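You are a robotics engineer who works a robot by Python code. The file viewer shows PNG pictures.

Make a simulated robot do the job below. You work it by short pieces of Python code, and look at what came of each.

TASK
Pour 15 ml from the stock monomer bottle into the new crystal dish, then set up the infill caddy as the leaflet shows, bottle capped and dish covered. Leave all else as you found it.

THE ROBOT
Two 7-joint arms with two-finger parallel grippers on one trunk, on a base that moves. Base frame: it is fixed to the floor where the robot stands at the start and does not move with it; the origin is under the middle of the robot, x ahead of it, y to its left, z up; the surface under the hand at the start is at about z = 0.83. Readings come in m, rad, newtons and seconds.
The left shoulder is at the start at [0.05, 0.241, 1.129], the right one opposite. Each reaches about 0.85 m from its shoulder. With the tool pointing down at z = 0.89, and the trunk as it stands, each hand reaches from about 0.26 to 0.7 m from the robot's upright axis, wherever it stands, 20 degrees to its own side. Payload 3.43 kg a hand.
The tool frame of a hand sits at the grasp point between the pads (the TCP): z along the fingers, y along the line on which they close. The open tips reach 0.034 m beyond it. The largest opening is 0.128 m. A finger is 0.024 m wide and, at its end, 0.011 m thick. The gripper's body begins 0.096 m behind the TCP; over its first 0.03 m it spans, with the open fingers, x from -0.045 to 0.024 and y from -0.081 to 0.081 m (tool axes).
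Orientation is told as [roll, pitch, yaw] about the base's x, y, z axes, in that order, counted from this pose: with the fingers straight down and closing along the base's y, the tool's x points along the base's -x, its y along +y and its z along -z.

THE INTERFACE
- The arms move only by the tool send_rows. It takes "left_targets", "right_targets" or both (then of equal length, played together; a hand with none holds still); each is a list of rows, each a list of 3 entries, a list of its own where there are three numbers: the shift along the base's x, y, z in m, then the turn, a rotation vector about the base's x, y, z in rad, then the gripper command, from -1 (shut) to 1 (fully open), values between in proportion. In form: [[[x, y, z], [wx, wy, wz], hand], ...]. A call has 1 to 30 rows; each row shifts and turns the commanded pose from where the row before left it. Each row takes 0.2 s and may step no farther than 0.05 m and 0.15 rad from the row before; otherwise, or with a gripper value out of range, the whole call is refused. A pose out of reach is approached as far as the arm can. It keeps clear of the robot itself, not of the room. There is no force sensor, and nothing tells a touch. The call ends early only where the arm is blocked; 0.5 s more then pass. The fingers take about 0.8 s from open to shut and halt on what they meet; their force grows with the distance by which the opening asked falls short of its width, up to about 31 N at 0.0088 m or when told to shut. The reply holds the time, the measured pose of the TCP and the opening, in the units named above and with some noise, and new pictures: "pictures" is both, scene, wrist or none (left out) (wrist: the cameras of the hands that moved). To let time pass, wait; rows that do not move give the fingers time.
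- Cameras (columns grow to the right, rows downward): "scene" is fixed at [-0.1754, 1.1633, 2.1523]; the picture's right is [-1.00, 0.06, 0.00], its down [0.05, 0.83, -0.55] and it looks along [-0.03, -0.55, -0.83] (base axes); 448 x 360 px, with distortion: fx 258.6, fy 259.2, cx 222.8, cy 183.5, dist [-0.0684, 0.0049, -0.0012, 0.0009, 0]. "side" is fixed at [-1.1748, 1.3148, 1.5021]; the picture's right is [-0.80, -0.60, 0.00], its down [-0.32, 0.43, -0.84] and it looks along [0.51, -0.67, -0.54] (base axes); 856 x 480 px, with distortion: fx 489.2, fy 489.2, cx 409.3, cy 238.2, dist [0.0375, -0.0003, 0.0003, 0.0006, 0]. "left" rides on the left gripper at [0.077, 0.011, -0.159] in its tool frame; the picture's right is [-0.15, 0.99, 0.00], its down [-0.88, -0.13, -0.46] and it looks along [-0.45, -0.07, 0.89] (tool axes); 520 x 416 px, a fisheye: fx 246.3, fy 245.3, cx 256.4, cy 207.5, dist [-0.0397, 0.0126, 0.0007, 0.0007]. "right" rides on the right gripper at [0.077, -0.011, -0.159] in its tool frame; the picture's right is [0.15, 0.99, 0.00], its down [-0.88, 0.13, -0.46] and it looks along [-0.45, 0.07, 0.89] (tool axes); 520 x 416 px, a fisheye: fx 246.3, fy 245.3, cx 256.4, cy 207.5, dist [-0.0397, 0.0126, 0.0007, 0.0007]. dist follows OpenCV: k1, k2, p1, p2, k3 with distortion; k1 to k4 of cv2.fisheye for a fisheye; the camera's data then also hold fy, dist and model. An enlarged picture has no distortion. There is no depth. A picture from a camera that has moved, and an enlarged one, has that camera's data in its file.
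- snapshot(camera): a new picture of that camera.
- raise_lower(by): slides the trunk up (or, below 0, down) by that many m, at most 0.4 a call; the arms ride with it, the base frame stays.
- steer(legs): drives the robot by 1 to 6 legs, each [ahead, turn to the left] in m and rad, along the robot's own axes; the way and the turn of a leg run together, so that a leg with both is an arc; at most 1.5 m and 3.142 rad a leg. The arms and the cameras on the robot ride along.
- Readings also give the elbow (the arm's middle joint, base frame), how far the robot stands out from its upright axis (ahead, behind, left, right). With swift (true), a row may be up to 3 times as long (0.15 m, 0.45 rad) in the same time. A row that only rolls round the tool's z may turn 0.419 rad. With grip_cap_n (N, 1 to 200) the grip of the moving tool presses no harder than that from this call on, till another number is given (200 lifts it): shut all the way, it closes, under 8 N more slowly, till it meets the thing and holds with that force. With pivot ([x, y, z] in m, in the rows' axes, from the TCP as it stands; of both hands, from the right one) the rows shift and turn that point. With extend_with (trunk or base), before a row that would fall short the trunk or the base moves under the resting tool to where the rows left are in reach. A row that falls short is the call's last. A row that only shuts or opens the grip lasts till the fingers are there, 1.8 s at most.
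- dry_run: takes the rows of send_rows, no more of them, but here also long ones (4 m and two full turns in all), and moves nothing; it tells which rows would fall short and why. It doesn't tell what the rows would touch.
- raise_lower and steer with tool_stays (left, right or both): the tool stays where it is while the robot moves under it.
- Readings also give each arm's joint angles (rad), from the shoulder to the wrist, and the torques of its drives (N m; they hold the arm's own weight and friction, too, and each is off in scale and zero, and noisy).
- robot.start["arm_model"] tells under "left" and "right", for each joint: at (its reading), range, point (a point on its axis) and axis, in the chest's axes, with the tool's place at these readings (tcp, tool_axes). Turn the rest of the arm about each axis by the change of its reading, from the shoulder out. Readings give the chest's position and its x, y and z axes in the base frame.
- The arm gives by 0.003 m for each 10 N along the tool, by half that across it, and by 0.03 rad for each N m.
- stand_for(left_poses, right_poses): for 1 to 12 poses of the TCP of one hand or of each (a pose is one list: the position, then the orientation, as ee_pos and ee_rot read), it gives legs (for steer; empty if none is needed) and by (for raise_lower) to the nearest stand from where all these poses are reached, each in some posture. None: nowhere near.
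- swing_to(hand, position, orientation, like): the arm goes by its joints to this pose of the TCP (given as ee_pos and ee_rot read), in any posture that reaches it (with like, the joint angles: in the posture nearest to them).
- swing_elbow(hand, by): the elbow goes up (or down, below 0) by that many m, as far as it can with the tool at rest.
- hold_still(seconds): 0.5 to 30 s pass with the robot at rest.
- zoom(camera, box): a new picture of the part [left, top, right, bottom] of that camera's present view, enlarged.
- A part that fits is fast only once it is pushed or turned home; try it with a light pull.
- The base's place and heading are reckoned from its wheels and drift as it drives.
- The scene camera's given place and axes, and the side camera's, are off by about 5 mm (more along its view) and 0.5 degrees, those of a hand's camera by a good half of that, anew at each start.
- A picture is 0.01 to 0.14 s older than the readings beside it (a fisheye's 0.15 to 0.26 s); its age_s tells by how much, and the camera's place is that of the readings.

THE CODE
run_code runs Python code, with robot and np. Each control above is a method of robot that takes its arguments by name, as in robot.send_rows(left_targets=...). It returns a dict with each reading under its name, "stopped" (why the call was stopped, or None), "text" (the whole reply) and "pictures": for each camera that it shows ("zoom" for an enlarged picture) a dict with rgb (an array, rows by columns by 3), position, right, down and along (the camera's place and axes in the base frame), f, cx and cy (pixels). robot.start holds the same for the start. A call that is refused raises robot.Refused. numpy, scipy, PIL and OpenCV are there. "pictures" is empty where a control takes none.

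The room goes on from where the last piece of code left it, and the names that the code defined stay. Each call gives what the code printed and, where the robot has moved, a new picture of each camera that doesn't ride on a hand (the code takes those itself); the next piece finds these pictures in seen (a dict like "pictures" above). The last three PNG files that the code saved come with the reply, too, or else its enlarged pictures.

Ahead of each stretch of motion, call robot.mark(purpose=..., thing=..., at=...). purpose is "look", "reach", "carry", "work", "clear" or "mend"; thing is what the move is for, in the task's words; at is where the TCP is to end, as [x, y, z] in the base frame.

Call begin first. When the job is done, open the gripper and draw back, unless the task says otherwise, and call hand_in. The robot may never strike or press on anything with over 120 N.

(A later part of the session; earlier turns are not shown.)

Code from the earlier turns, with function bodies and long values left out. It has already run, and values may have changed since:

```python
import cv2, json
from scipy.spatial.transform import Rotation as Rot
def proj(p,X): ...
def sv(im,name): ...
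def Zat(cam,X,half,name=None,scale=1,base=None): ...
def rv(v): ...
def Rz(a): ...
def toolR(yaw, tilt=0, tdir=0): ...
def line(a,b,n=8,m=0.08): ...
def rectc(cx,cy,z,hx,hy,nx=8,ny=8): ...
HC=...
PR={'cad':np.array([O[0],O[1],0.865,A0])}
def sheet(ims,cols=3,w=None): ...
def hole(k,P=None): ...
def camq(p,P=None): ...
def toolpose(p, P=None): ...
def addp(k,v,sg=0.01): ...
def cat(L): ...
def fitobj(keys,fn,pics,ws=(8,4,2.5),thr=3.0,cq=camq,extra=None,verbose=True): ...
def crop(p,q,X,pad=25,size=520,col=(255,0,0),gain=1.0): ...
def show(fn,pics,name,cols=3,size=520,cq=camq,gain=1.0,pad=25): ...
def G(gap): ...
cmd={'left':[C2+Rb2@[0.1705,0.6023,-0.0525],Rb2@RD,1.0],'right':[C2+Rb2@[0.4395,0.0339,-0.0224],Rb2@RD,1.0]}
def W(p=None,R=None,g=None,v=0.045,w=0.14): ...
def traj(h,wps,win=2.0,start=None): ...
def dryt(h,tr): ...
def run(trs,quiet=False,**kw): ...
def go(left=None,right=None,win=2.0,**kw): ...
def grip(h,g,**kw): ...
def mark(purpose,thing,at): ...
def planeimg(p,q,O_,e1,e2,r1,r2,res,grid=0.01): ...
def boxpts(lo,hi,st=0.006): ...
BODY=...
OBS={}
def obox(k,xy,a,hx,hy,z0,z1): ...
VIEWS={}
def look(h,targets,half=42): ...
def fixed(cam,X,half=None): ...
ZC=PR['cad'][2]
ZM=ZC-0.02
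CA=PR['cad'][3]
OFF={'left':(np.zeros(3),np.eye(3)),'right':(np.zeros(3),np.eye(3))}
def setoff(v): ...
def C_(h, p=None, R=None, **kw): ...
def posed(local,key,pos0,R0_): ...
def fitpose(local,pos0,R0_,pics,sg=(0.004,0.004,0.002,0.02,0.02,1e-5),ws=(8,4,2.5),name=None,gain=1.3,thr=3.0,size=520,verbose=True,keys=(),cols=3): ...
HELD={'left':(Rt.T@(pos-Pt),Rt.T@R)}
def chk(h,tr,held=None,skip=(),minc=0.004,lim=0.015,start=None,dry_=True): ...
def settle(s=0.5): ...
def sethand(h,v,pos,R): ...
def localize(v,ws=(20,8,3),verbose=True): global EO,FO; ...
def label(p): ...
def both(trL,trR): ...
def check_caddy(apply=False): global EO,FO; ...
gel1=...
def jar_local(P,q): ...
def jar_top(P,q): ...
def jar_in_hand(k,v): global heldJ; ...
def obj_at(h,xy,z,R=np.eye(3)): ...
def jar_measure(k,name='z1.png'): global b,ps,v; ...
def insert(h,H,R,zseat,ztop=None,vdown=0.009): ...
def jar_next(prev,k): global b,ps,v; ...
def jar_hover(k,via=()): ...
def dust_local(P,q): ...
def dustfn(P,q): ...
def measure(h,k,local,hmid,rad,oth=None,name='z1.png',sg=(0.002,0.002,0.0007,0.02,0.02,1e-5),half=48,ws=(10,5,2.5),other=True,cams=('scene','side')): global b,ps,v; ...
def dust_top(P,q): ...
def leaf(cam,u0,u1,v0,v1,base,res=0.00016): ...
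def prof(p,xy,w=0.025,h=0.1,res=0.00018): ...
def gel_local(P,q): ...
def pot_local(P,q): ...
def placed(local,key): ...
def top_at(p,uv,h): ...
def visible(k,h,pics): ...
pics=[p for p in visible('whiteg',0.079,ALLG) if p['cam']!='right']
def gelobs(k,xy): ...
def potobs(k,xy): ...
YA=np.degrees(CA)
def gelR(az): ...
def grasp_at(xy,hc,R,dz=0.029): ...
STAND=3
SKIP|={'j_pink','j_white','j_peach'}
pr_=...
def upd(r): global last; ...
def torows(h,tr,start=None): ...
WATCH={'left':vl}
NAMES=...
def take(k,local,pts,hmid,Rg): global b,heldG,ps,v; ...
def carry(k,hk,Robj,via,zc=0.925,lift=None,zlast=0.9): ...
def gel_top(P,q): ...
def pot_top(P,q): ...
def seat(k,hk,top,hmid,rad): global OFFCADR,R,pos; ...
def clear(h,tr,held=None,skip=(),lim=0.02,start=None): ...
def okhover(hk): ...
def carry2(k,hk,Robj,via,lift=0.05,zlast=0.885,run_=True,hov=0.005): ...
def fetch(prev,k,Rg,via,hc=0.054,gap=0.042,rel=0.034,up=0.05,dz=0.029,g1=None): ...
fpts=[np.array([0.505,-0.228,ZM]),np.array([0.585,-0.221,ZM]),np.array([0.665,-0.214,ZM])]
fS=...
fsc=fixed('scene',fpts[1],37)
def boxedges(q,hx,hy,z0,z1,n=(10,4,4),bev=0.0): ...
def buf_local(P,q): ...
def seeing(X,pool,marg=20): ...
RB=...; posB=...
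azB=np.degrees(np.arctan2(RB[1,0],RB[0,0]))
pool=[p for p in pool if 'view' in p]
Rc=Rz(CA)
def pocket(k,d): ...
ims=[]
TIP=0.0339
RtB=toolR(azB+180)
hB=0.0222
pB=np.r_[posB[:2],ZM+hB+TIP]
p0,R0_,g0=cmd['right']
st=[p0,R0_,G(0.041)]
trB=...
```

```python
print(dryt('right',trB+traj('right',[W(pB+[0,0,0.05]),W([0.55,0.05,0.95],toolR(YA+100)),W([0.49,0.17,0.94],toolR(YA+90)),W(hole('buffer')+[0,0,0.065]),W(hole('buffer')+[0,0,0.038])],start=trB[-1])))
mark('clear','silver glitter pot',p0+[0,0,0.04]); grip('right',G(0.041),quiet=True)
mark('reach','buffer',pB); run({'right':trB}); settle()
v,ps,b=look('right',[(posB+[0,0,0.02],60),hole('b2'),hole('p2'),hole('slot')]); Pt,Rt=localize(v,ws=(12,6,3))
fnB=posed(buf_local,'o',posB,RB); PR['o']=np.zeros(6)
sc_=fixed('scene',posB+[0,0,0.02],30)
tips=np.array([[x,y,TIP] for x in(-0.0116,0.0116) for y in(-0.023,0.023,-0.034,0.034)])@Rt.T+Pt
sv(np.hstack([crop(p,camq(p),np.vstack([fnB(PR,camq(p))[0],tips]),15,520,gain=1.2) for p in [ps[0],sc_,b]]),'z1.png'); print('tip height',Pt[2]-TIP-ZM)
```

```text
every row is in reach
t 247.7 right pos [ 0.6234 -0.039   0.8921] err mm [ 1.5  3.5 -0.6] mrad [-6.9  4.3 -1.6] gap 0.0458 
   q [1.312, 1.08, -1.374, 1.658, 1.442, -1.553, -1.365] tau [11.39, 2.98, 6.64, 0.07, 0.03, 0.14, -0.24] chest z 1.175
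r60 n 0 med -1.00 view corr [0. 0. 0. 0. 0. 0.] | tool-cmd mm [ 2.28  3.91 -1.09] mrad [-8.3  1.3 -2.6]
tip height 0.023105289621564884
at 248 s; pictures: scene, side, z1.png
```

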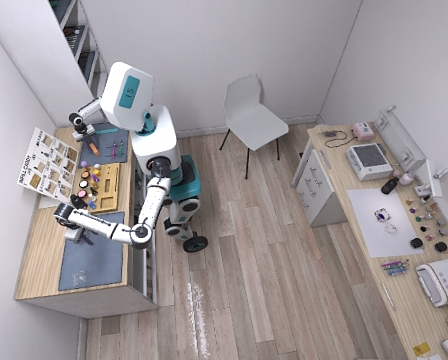

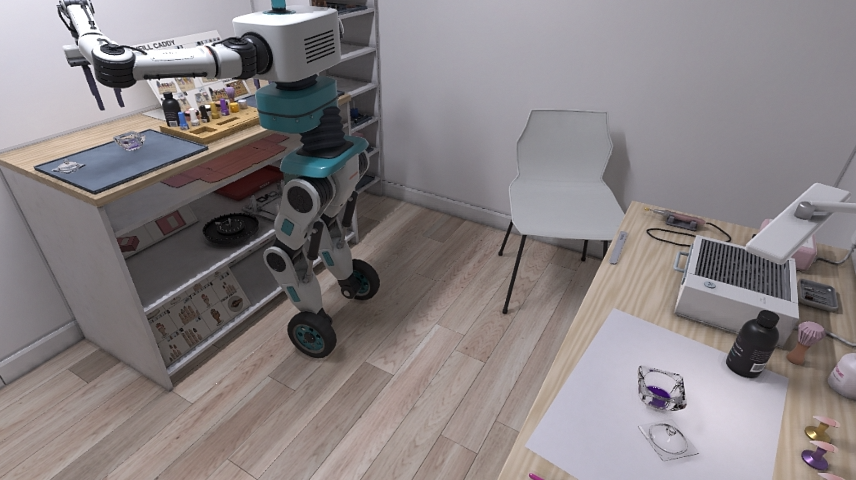

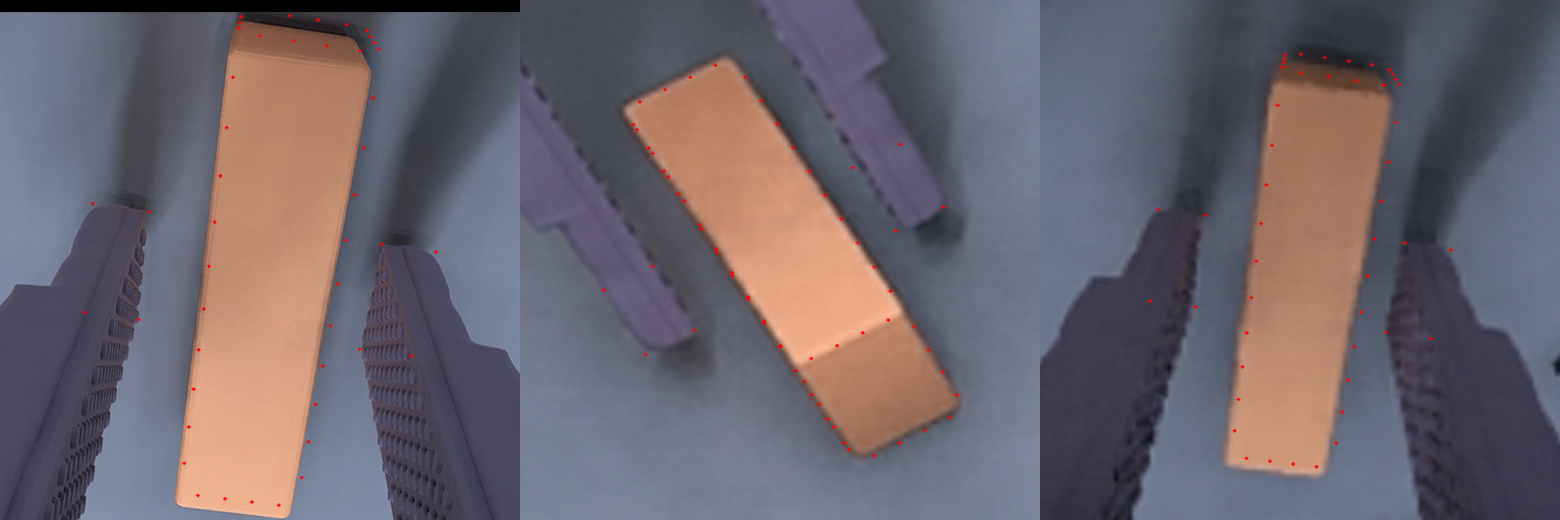

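```python
grip('right',-1,grip_cap_n=15); settle()
v,ps,b=look('right',[(posB+[0,0,0.02],64)]); sc_=fixed('scene',posB+[0,0,0.02],30)
pos,R=fitpose(buf_local,posB,RB,[ps[0],sc_],sg=(0.002,0.002,0.0002,0.003,0.003,0.03),ws=(12,6,3),keys=['v_'+v],name='z1.png',size=500)
Pt,Rt=toolpose(b); VIEWS[v]['tool']=(Pt,Rt); sethand('right',v,pos,R); print(np.round(HELD['right'][0]*1000,1),HELD['right'][1],OFF['right'][0])
```

```text
t 249.7 right pos [ 0.6233 -0.039   0.8924] err mm [ 1.4  3.5 -0.3] mrad [-6.9  4.3 -1.6] gap 0.0241 
   q [1.312, 1.082, -1.374, 1.66, 1.442, -1.553, -1.365] tau [11.4, 2.62, 6.36, -0.17, -0.04, -0.01, -0.25] chest z 1.175
Traceback (most recent call last):
  File "code36", line 10, in fitpose
    addp('o',np.zeros(6),sg); pos0=np.array(pos0,float); fn=posed(local,'o',pos0,R0_); fitobj(['o']+list(keys),fn,pics,ws,thr,verbose=verbose)
                                                                                       ~~~~~~^^^^^^^^^^^^^^^^^^^^^^^^^^^^^^^^^^^^^^^^^^^^^^^^^
  File "code26", line 24, in fitobj
    r,sd=solve(keys,res,nfev=8,fs=max(1,w/3))
         ~~~~~^^^^^^^^^^^^^^^^^^^^^^^^^^^^^^^
  File "code24", line 52, in solve
    r=fun(un(x)); J=np.empty((len(r),len(x)))
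  File "code26", line 22, in res
    r=[((proj(q,fn(P,q)[0][i])-uv)*n).sum(1)/0.8 for p,q,i,uv,n in O_]
                ~~~~~~~~~~^^^
IndexError: index 40 is out of bounds for axis 0 with size 40
at 250 s; pictures: scene, side, 1169_zoom.png, 1170_zoom.png
```

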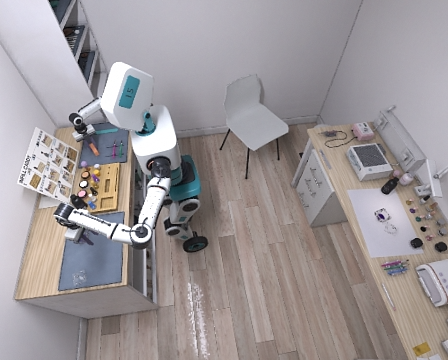

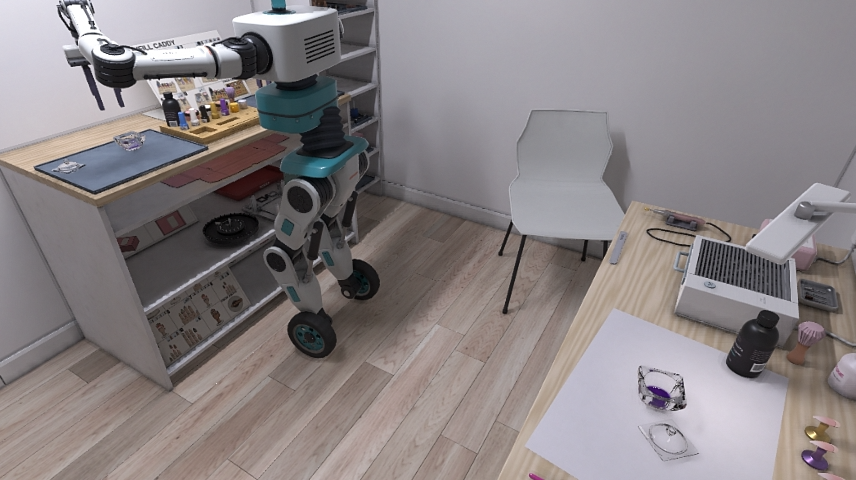

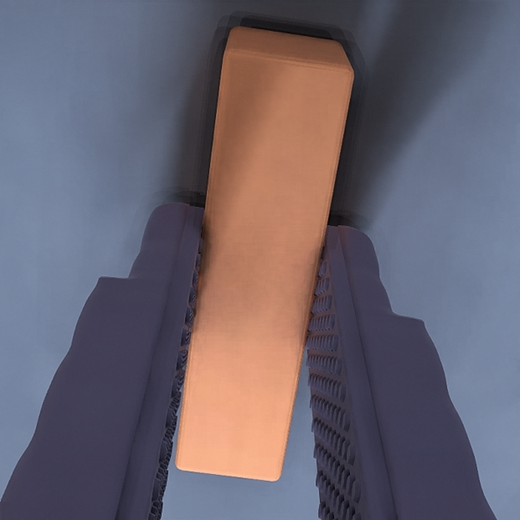

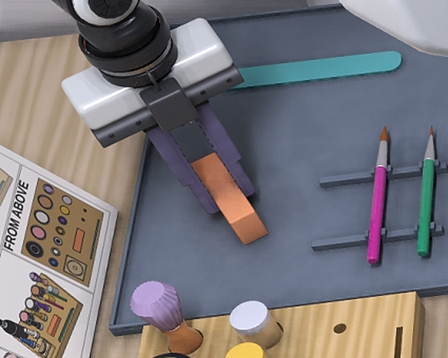

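```python
VISC={}
def boxedges(q,hx,hy,z0,z1,n=(10,4,4),tagk=''):
    c=q['position']; L=[]; key=(tagk,q['f'],q['cx'],q['cy'])+tuple(np.round(q.get('id',[0]),6))
    if key not in VISC: VISC[key]={('x',1):c[0]>hx,('x',-1):c[0]<-hx,('y',1):c[1]>hy,('y',-1):c[1]<-hy,('z',1):c[2]>z1,('z',-1):c[2]<z0}
    vis=VISC[key]; zz={1:z1,-1:z0}
    for s in(1,-1):
        for t in(1,-1):
            if vis[('y',s)] or vis[('z',t)]: L.append(line((-hx,s*hy,zz[t]),(hx,s*hy,zz[t]),n[0]))
            if vis[('x',s)] or vis[('z',t)]: L.append(line((s*hx,-hy,zz[t]),(s*hx,hy,zz[t]),n[1],0.15))
            if vis[('x',s)] or vis[('y',t)]: L.append(line((s*hx,t*hy,z0),(s*hx,t*hy,z1),n[2],0.15))
    return cat(L)
_camq=camq
def camq(p,P=None):
    q=_camq(p,P); q['id']=np.asarray(p['position'],float); return q
for f_ in (fitobj,show): f_.__defaults__=tuple(camq if d is _camq else d for d in f_.__defaults__)
VISC.clear(); Pt,Rt=toolpose(b)
pos,R=fitpose(buf_local,posB+[0.0005,0.002,0],RB,[ps[0]],sg=(0.003,0.003,0.0012,0.008,0.008,0.03),ws=(14,6,3),name='z1.png',size=500)
VIEWS[v]['tool']=(Pt,Rt); sethand('right',v,pos,R); print(np.round(HELD['right'][0]*1000,1),HELD['right'][1],OFF['right'][0])
```

```text
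n 39 med 0.80 inl 0.64
   o [ 0.0003  0.0013  0.0012 -0.0051 -0.0009 -0.0022] [0.0002 0.0002 0.0003 0.0044 0.0053 0.0016]
[-1.1 -0.2 55.5] [[ 1.     -0.0004  0.0034]
 [-0.0004 -1.      0.001 ]
 [ 0.0034 -0.001  -1.    ]] [ 0.0023  0.0039 -0.001 ]
at 250 s; pictures: z1.png
```

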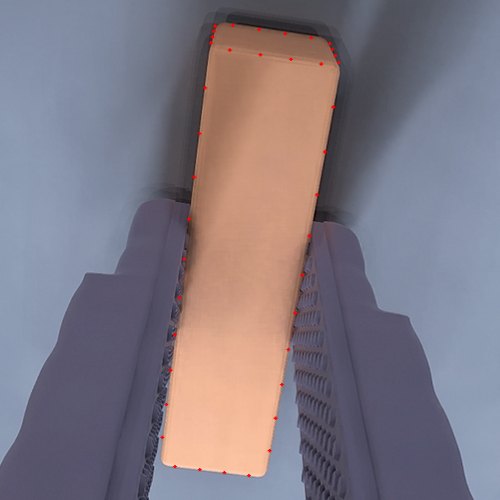

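```python
heldG=boxpts(np.array([-0.0475,-0.0125,0]),np.array([0.0475,0.0125,0.033]))@HELD['right'][1].T+HELD['right'][0]; del OBS['buffer']
NAMES['buffer']='buffer'; HELD['right']=(HELD['right'][0]+[0,0,0.0005],HELD['right'][1])
OFFCADR=(np.array([0.0015,0.001,-0.0015]),rv(np.array([0.001,0.003,0.000])))
RBp=Rz(CA-np.pi/2)
carry2('buffer','buffer',RBp,[(0.555,0.02,0.885,-68),(0.495,0.11,0.885,-82)],lift=0.045,zlast=0.874)
def rectpts(k,n=(4,10)):
    r=PR['r_'+k]; return rectc(0,0,0,r[2],r[3],*n)[0]@Rc.T+hole(k)
def measure2(h,k,local,mid_local,zooms,name='z1.png',sg=(0.002,0.002,0.0007,0.02,0.02,0.02),half=60,ws=(10,5,2.5),other=None,cams=('scene','side'),oth=None,size=450,fh=(25,44),skipk=True,outline=None):
    global v,ps,b,pics
    VISC.clear(); H=hole(k); p0,R0_=cmd[h][0]+OFF[h][0],cmd[h][1]; hp,hR=HELD[h]; w=lambda x: p0+R0_@(hp+hR@np.array(x)); mid=w(mid_local)
    if oth is None: oth=[o for o in list(HC)+['buffer','slot','dish'] if o not in SKIP and o!=k]
    sk=set(SKIP)
    if skipk: SKIP.add(k)
    v,ps,b=look(h,[(w(x),half) for x in zooms]+[hole(o) if isinstance(o,str) else o for o in oth]); Pt,Rt=localize(v); SKIP.clear(); SKIP.update(sk)
    pics=list(ps[:len(zooms)])
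    if other:
        oh='right' if h=='left' else 'left'; ov=WATCH[oh]; rz=Zat(oh,mid,other,base=VIEWS[ov]['base']); rz['view']=ov; rz['stand']=STAND; pics.append(rz)
    pics+=[fixed(c,mid,fh[0] if c=='scene' else fh[1]) for c in cams]
    pos0=Pt+Rt@hp; pos,R=fitpose(local,pos0,Rt@hR,pics,sg=sg,ws=ws,verbose=False)
    fn=posed(local,'o',pos0,Rt@hR); ims=[]
    for p in pics:
        X=np.vstack([fn(PR,camq(p))[0],rectpts(k) if outline is None else outline]); ims.append(crop(p,camq(p),X,10,size))
    sv(sheet(ims,min(4,len(ims))),name)
    print('predicted',np.round(Rc.T@(pos0-H)*1000,2),'fitted (caddy axes)',np.round(Rc.T@(pos-H)*1000,2),'R',np.round(R,4).tolist()); return pos,R
pos,R=measure2('right','buffer',buf_local,[0,0,0.016],[[0,0,0.016]],half=64,oth=['b1','b2','slot',hole('slot')+Rc@[0,-0.07,0]])
print('turn off',Rot.from_matrix(R@RBp.T).as_rotvec())
```

```text
rows 12 clear {'held:caddy': (5.4, 11)} | every row is in reach
t 253.0 right pos [0.4787 0.2623 0.9182] err mm [2.  1.4 1. ] mrad [-0.4  0.8 -2.2] gap 0.0241 
   q [1.412, 0.342, -1.447, 1.803, 1.44, -1.677, 0.021] tau [13.29, 0.88, 6.97, -0.08, -0.01, 0.11, -0.34] chest z 1.1721
r62 n 104 med 0.40 view corr [-0.6  0.6 -0.5  0.1 -3.5 -0.8] | tool-cmd mm [ 3.13  0.92 -0.29] mrad [-1.4  1.7 -3.3]
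predicted [ 1.68 -0.37  6.2 ] fitted (caddy axes) [ 1.45 -0.69  7.24] R [[0.0937, 0.9956, -0.0013], [-0.9956, 0.0937, 0.0073], [0.0074, 0.0006, 1.0]]
turn off [-0.0073 -0.0013  0.001 ]
at 253 s; pictures: scene, side, z1.png
```

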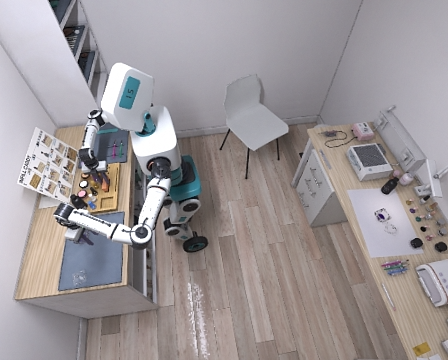

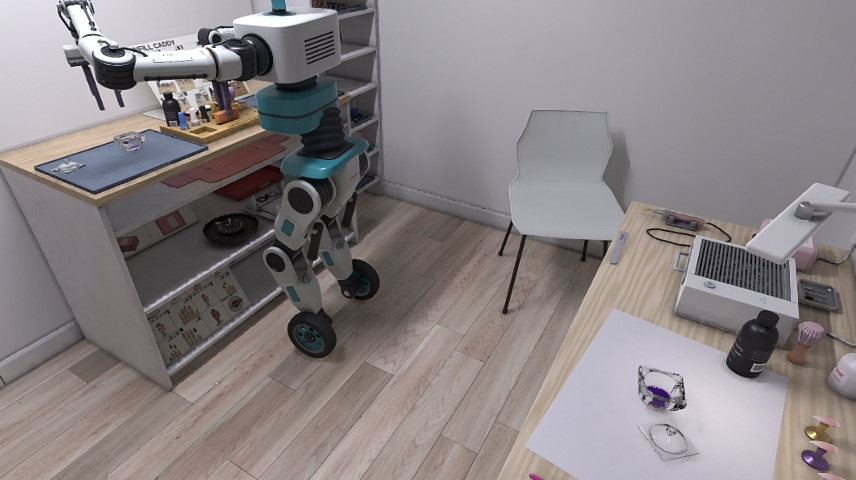

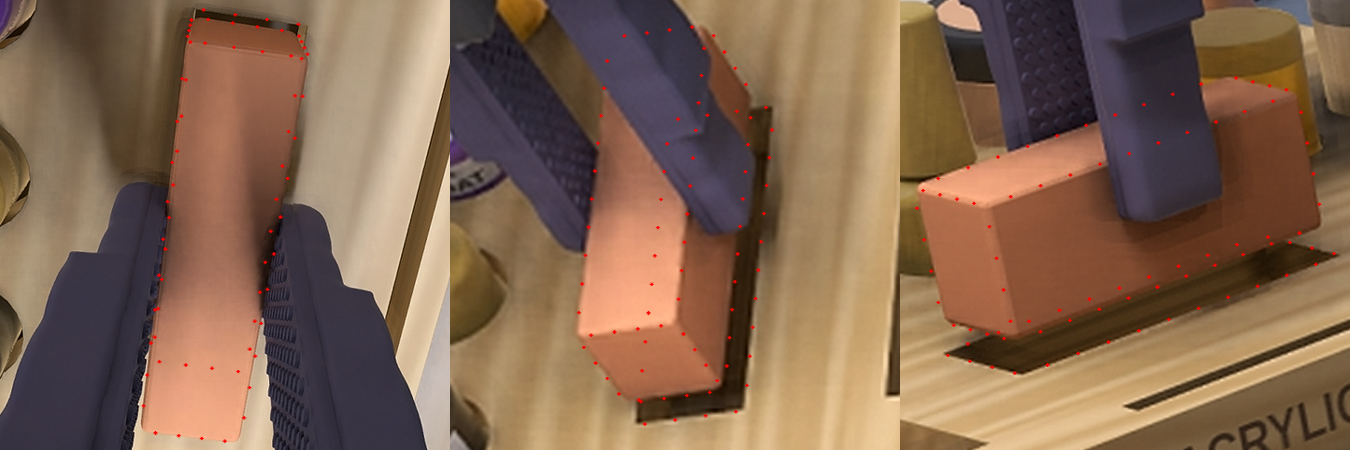

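```python
sethand('right',v,pos,R); H=hole('buffer')
go(right=[C_('right',*obj_at('right',H,ZC+0.002,RBp),v=0.005)],win=1.0); settle()
pos,R=measure2('right','buffer',buf_local,[0,0,0.016],[[0,0,0.016]],half=64,oth=['b1','b2','slot',hole('slot')+Rc@[0,-0.07,0]])
print('turn off',Rot.from_matrix(R@RBp.T).as_rotvec())
```

```text
t 254.1 right pos [0.4773 0.2642 0.9121] err mm [2.1 3.2 0.2] mrad [-8.8  1.4 -1.3] gap 0.0241 
   q [1.401, 0.34, -1.456, 1.803, 1.429, -1.67, 0.023] tau [13.14, -0.3, 6.64, -0.44, -0.09, 0.03, -0.19] chest z 1.1721
r63 n 94 med 0.49 view corr [-0.3  1.7  1.1  1.7 -2.9 -0.8] | tool-cmd mm [ 2.8   1.74 -0.97] mrad [-8.9  0.1 -1.8]
predicted [-0.2   0.42  1.32] fitted (caddy axes) [0.05 0.38 1.16] R [[0.1029, 0.9947, -0.0011], [-0.9946, 0.1029, 0.0112], [0.0113, -0.0, 0.9999]]
turn off [-0.0112 -0.0011  0.0102]
at 255 s; pictures: scene, side, z1.png
```

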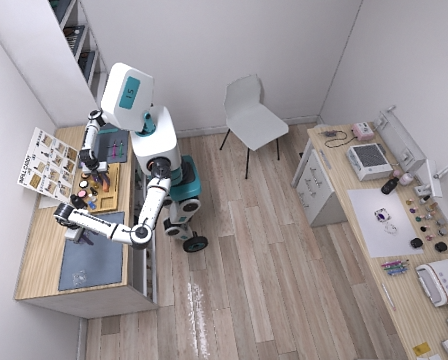

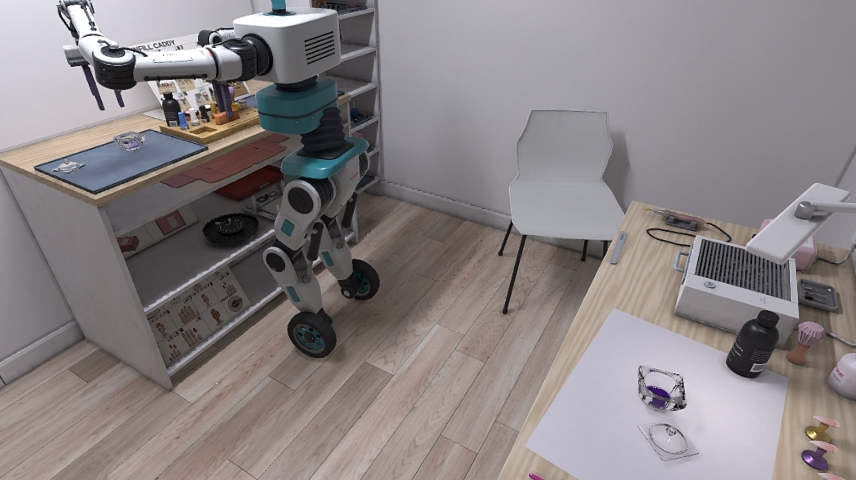

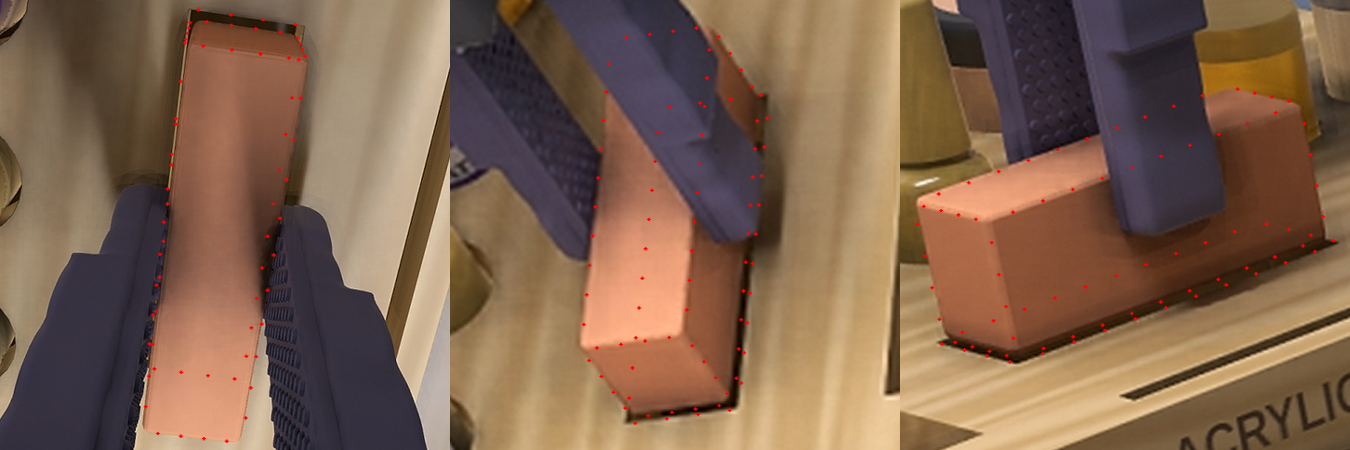

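```python
sethand('right',v,pos,R)
go(right=[W(cmd['right'][0]+[-0.0003,-0.0002,ZM+0.0001-pos[2]],v=0.008)],win=1.0); settle()
def buf_top(P,q):
    hx,hy,hz=P['buf']; return rectc(0,0,hz,hx,hy,10,4)
pos,R=measure2('right','buffer',buf_top,[0,0,0.025],[[0,0,0.025]],half=64,oth=['b1','b2','slot',hole('slot')+Rc@[0,-0.07,0]],sg=(0.0015,0.0015,0.002,0.01,0.01,0.01))
```

```text
t 255.7 right pos [0.4768 0.2637 0.8924] err mm [1.9 2.9 1.5] mrad [ 2.4 -0.6  0.7] gap 0.0241 
   q [1.365, 0.351, -1.478, 1.806, 1.386, -1.634, 0.017] tau [11.49, 0.19, 5.49, 0.34, 0.01, 0.13, -0.27] chest z 1.1722
r64 n 77 med 0.55 view corr [-1.2  2.9 -0.1  0.8 -2.9 -0.7] | tool-cmd mm [ 2.41  0.98 -0.22] mrad [-2.   2.9 -1.5]
predicted [ -0.84  -0.12 -19.15] fitted (caddy axes) [ -0.91  -0.05 -18.99] R [[0.0946, 0.9955, -0.0022], [-0.9955, 0.0946, 0.0015], [0.0017, 0.002, 1.0]]
at 256 s; pictures: scene, side, z1.png
```

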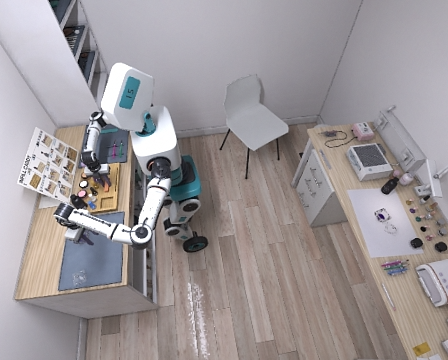

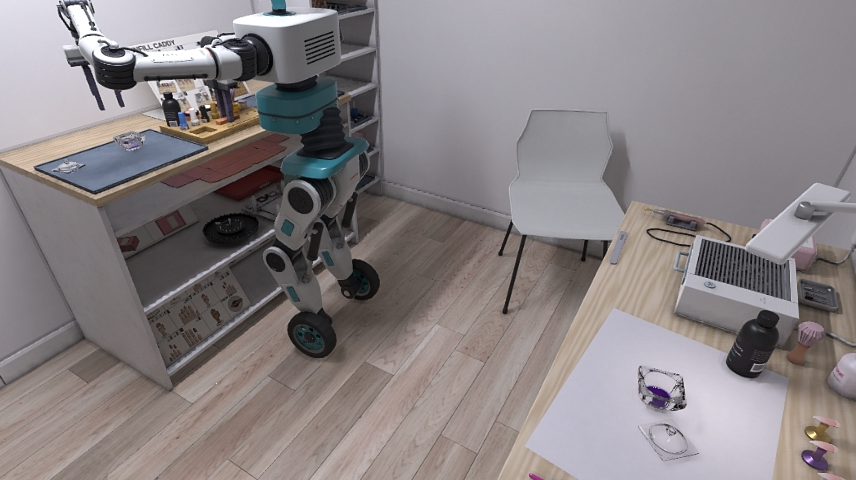

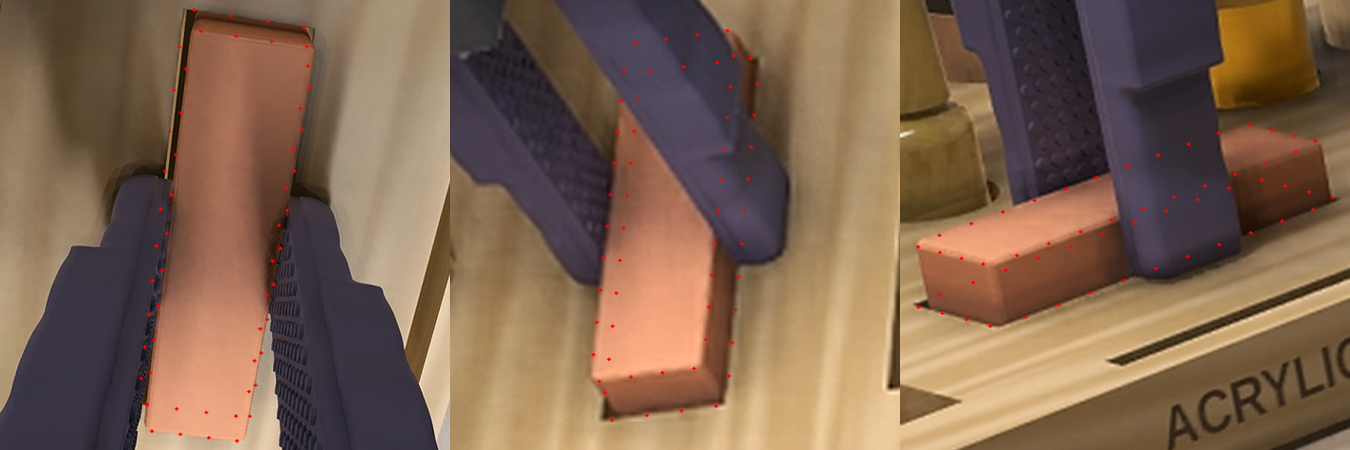

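```python
setoff(v); OFFBUF=OFF['right']; SKIP.add('buffer'); obox('buffer',hole('buffer'),CA,0.0135,0.0485,ZM,ZM+0.033)
def ispic(x): return isinstance(x,dict) and 'rgb' in x
allp={}
for n_,x in list(globals().items()):
    if ispic(x): allp[n_]=x
    elif isinstance(x,(list,tuple)) and len(x) and all(ispic(y) for y in x):
        for i,y in enumerate(x): allp['%s[%d]'%(n_,i)]=y
print(len(allp))
# leaflet plane
lo_=OBS['leaflet'][0]; print(lo_)
import os; print([f for f in sorted(os.listdir('.')) if not f[0].isdigit()][:120])
```

```text
900
('l', array([0.7169, 0.1609]), (np.float64(0.09027573772484651), np.float64(0.2129640086664583), np.float64(0.5962776536446328)), np.float64(0.8363511155840969), np.float64(1.0976090961694578))
['.link', '.mark', '.new', '.shown', 'l.png', 'now.json', 'pics', 'printed.txt', 'r.png', 'z1.png', 'z2.png', 'z3.png', 'z4.png', 'z_left.png', 'z_right.png']
at 256 s; pictures: none, as the robot has not moved
```

```python
al=0.0903; e1=-np.array([-np.sin(al),np.cos(al),0]); nx=np.array([np.cos(al),np.sin(al),0]); e2=-(np.array([0,0,1.])+0.5963*nx); e2/=np.linalg.norm(e2)
OL=np.array([0.7169,0.1609,0.8364])
lp={}
for n_,p in allp.items():
    if id(p) in lp or 'cam' not in p or p.get('model')=='fisheye': continue
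    try: q=_camq(p)
    except Exception as e_: continue
    X=OL+0.0*e1-0.06*e2; d=X-q['position']
    if d@q['along']<=0: continue
    ok=False
    for s in(-0.1,-0.03,0.03,0.1):
        uv=proj(q,X+s*e1); H_,W_=p['rgb'].shape[:2]
        ok|=(0<uv[0]<W_ and 0<uv[1]<H_)
    if ok: lp[id(p)]=(p['f']/np.linalg.norm(d)*abs(np.cross(e1,e2)@d/np.linalg.norm(d))**0.5,n_,p)
top=sorted(lp.values(),key=lambda t:-t[0])[:12]; print([(int(t[0]),t[1]) for t in top])
sv(sheet([cv2.resize(t[2]['rgb'],(460,460)) for t in top],4),'z1.png')
```

```text
[(2329, 'pool[71]'), (2274, 'pool[62]'), (1848, 'pics[2]'), (1706, 'fx0[7]'), (1706, 'fx1[7]'), (1706, 'fx2[1]'), (1678, 'fx0[9]'), (1678, 'fx1[9]'), (1678, 'fx2[3]'), (1462, 'pool[210]'), (1101, 'fS[3]'), (909, 'pl_[2]')]
at 256 s; pictures: z1.png
```

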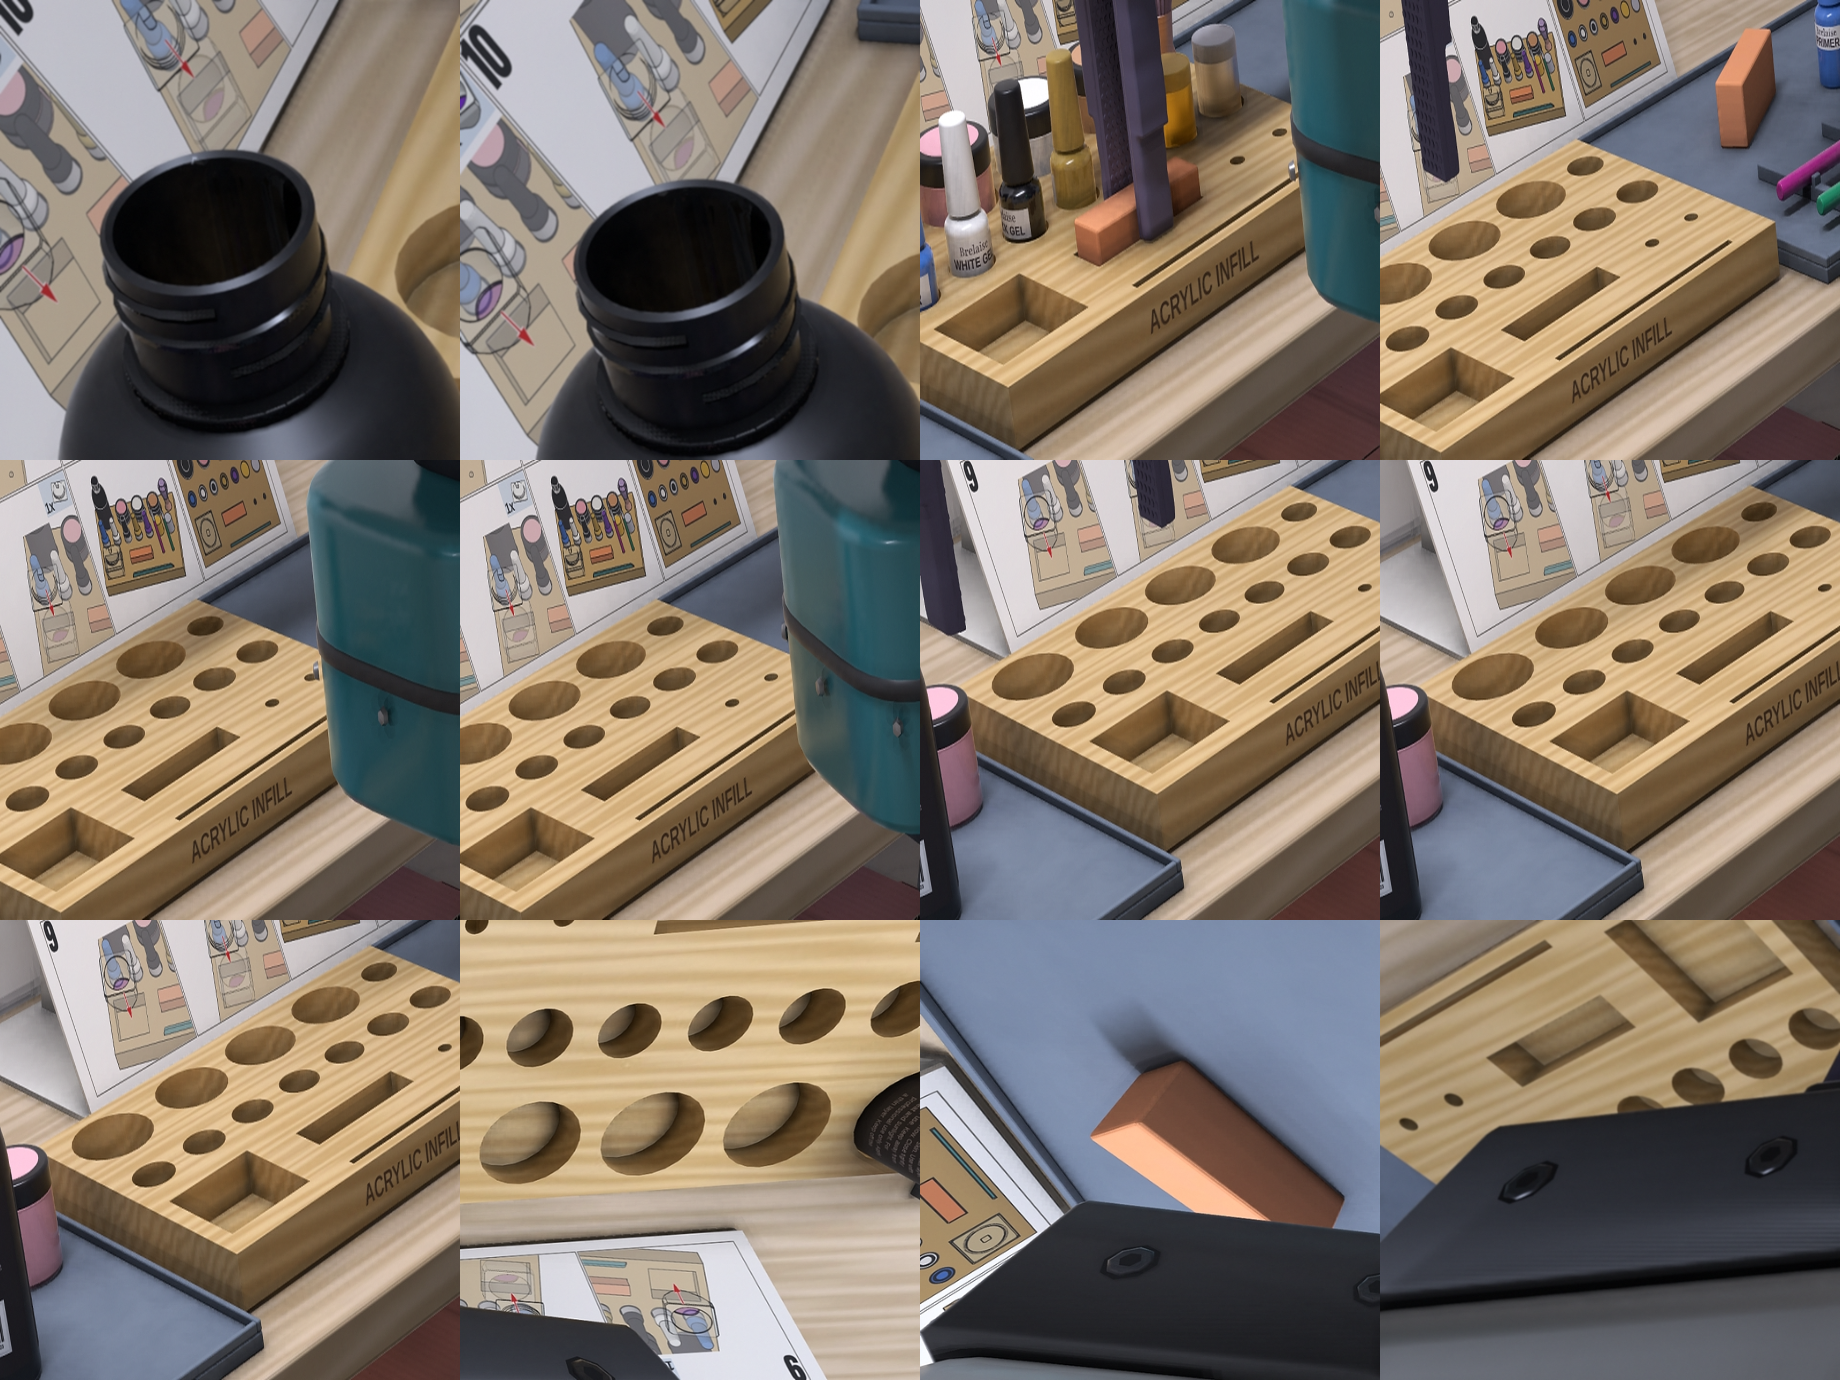

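```python
X7=OL+0.05*e1-0.15*e2
lp={}
for n_,p in list(allp.items())+[('newsc',fixed('scene',X7,20)),('newside',fixed('side',X7,40))]:
    if id(p) in lp or 'cam' not in p: continue
    try: q=_camq(p)
    except Exception as e_: continue
    d=X7-q['position']
    if d@q['along']<=0: continue
    uv=proj(q,X7); H_,W_=p['rgb'].shape[:2]
    if 20<uv[0]<W_-20 and 20<uv[1]<H_-20: lp[id(p)]=(p['f']/np.linalg.norm(d)*abs(np.cross(e1,e2)@d/np.linalg.norm(d))**0.5,n_,p)
top=sorted(lp.values(),key=lambda t:-t[0])[:12]; print([(int(t[0]),t[1]) for t in top])
sv(sheet([planeimg(t[2],_camq(t[2]),X7,e1,e2,(-0.07,0.07),(-0.06,0.06),0.0003,grid=0) for t in top],4),'z1.png')
```

```text
[(1957, 'newside'), (1205, 'newsc'), (1024, 'cb'), (1024, 'bq'), (966, 'pool[309]'), (875, 'pool[297]'), (852, 'pool[287]'), (803, 'zs'), (654, 'pool[274]'), (652, 'pool[264]'), (597, 'pool[442]'), (592, 'pool[433]')]
at 256 s; pictures: z1.png
```

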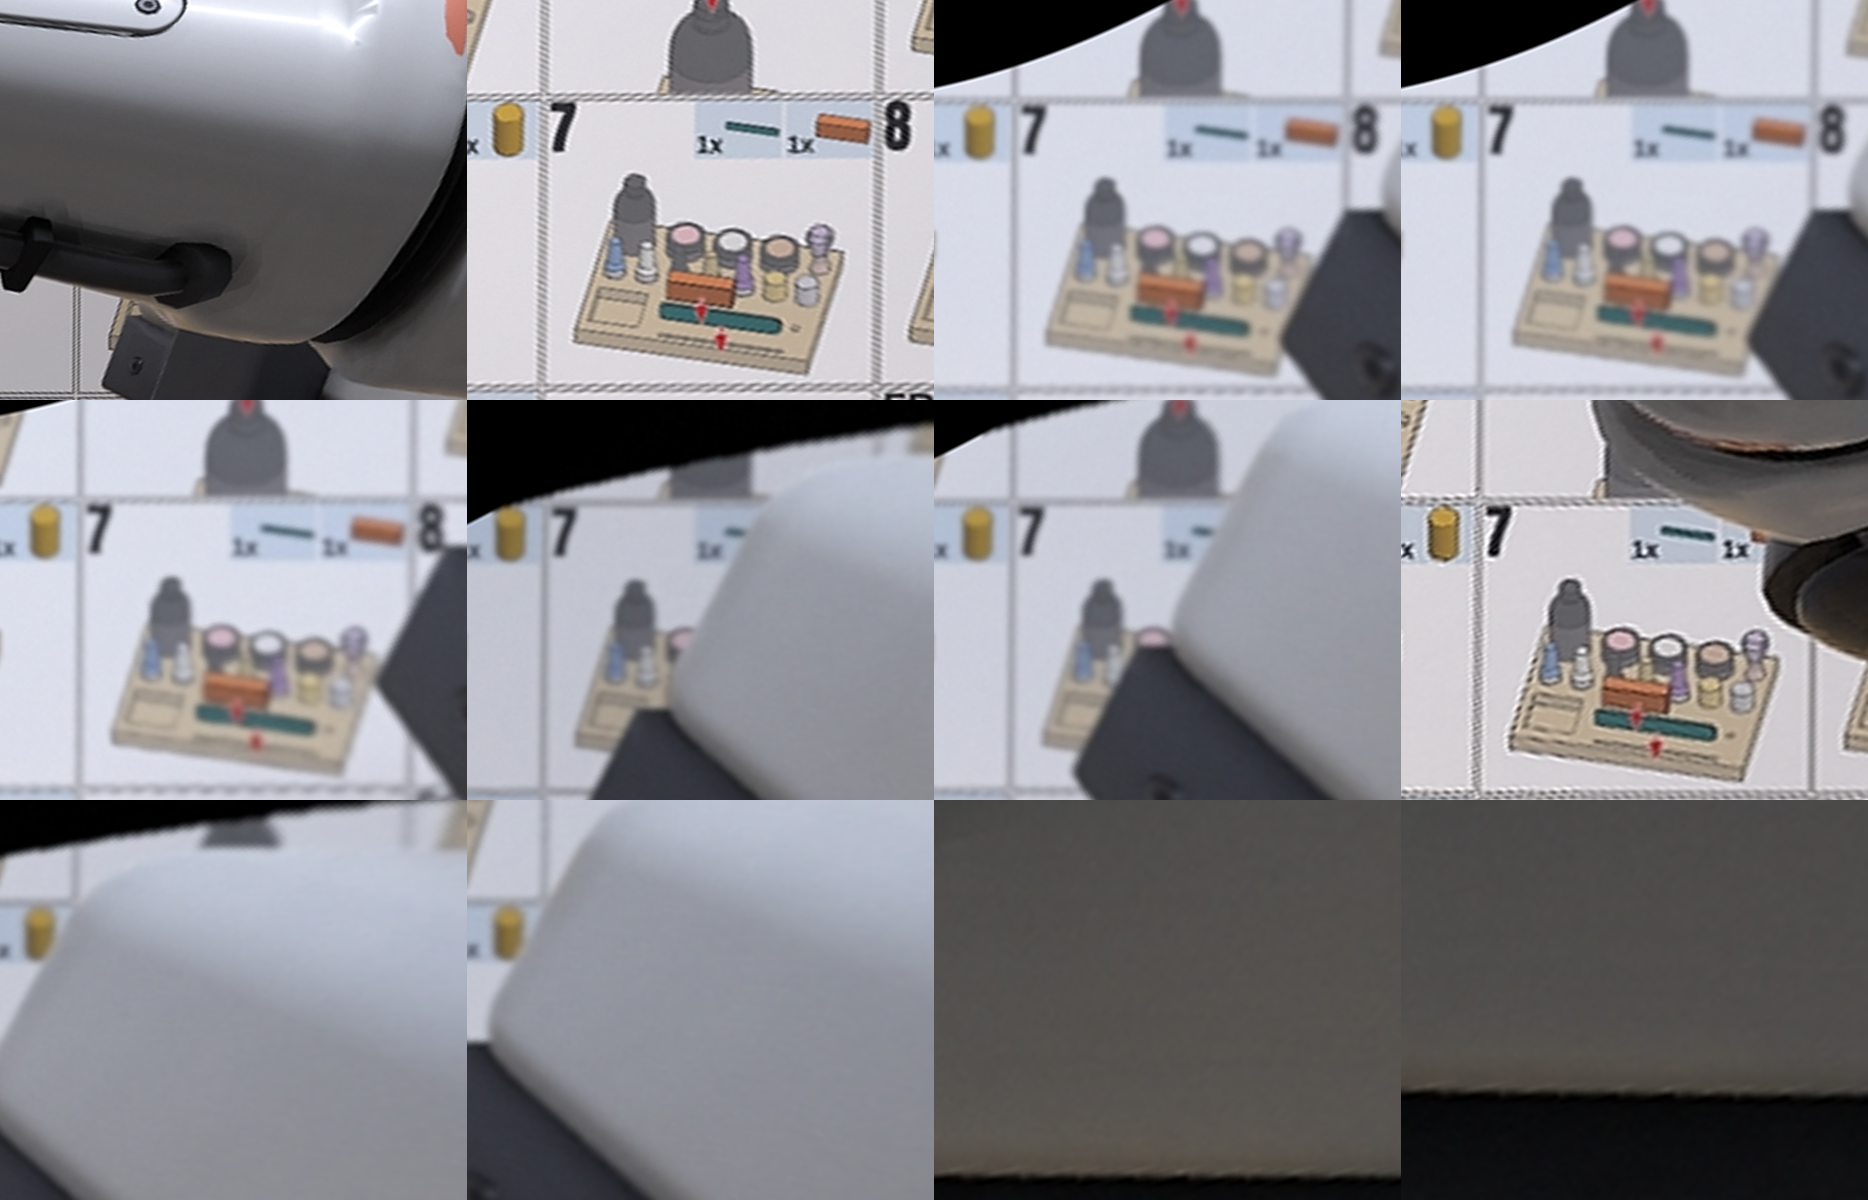

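```python
addp('file',[0.089,0.014,0.003],[0.003,0.002,0.002])
def file_local(P,q,ends=True):
    hx,hy,t=P['file']; c=q['position']; key=('f',q['f'],q['cx'],q['cy'])+tuple(np.round(q.get('id',[0]),6))
    if key not in VISC: VISC[key]=dict(top=c[2]>t/2,y=(1 if c[1]>hy else -1 if c[1]<-hy else 0),x=(1 if c[0]>hx else -1 if c[0]<-hx else 0))
    s=VISC[key]; zt,zb=(t,0) if s['top'] else (0,t); L=[]
    for sy in(1,-1):
        L.append(line((-hx+0.016,sy*hy,zt),(hx-0.007,sy*hy,zt),24,0.01))
        if s['y']==sy: L.append(line((-hx+0.016,sy*hy,zb),(hx-0.007,sy*hy,zb),24,0.01))
    if ends:
        L.append(line((hx,-0.008,zt),(hx,0.008,zt),5,0.0)); L.append(line((-hx,-0.002,zt),(-hx,0.002,zt),3,0.0))
    return cat(L)
pool=list(gel1)+list(pr_)+[p for vv in VIEWS.values() for p in vv['ps']+[vv['base']]]+fS
pool=list({id(p):p for p in pool if 'view' in p}.values())
posF=np.array([0.584,-0.221,ZM]); RF=Rz(np.radians(5)); VISC.clear()
fn=posed(file_local,'o',posF,RF); addp('o',np.zeros(6),0.01)
cand=[]
for X in fpts:
    for p in seeing(X,pool,30)[:7]:
        if not any(p is c_ for c_ in cand): cand.append(p)
print([(p['view'],int(p['f'])) for p in cand])
show(fn,[fsc,sc_]+cand[:14],'z1.png',4,450,gain=1.2)
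```

```text
[('r57', 1078), ('r45', 1270), ('r25', 1320), ('r25', 1275), ('r37', 830), ('r37', 807), ('r25', 1119), ('r57', 818), ('r57', 279), ('r57', 246), ('r39', 246), ('r37', 1253), ('r25', 1143), ('r42', 246), ('l2', 728)]
at 256 s; pictures: z1.png
```

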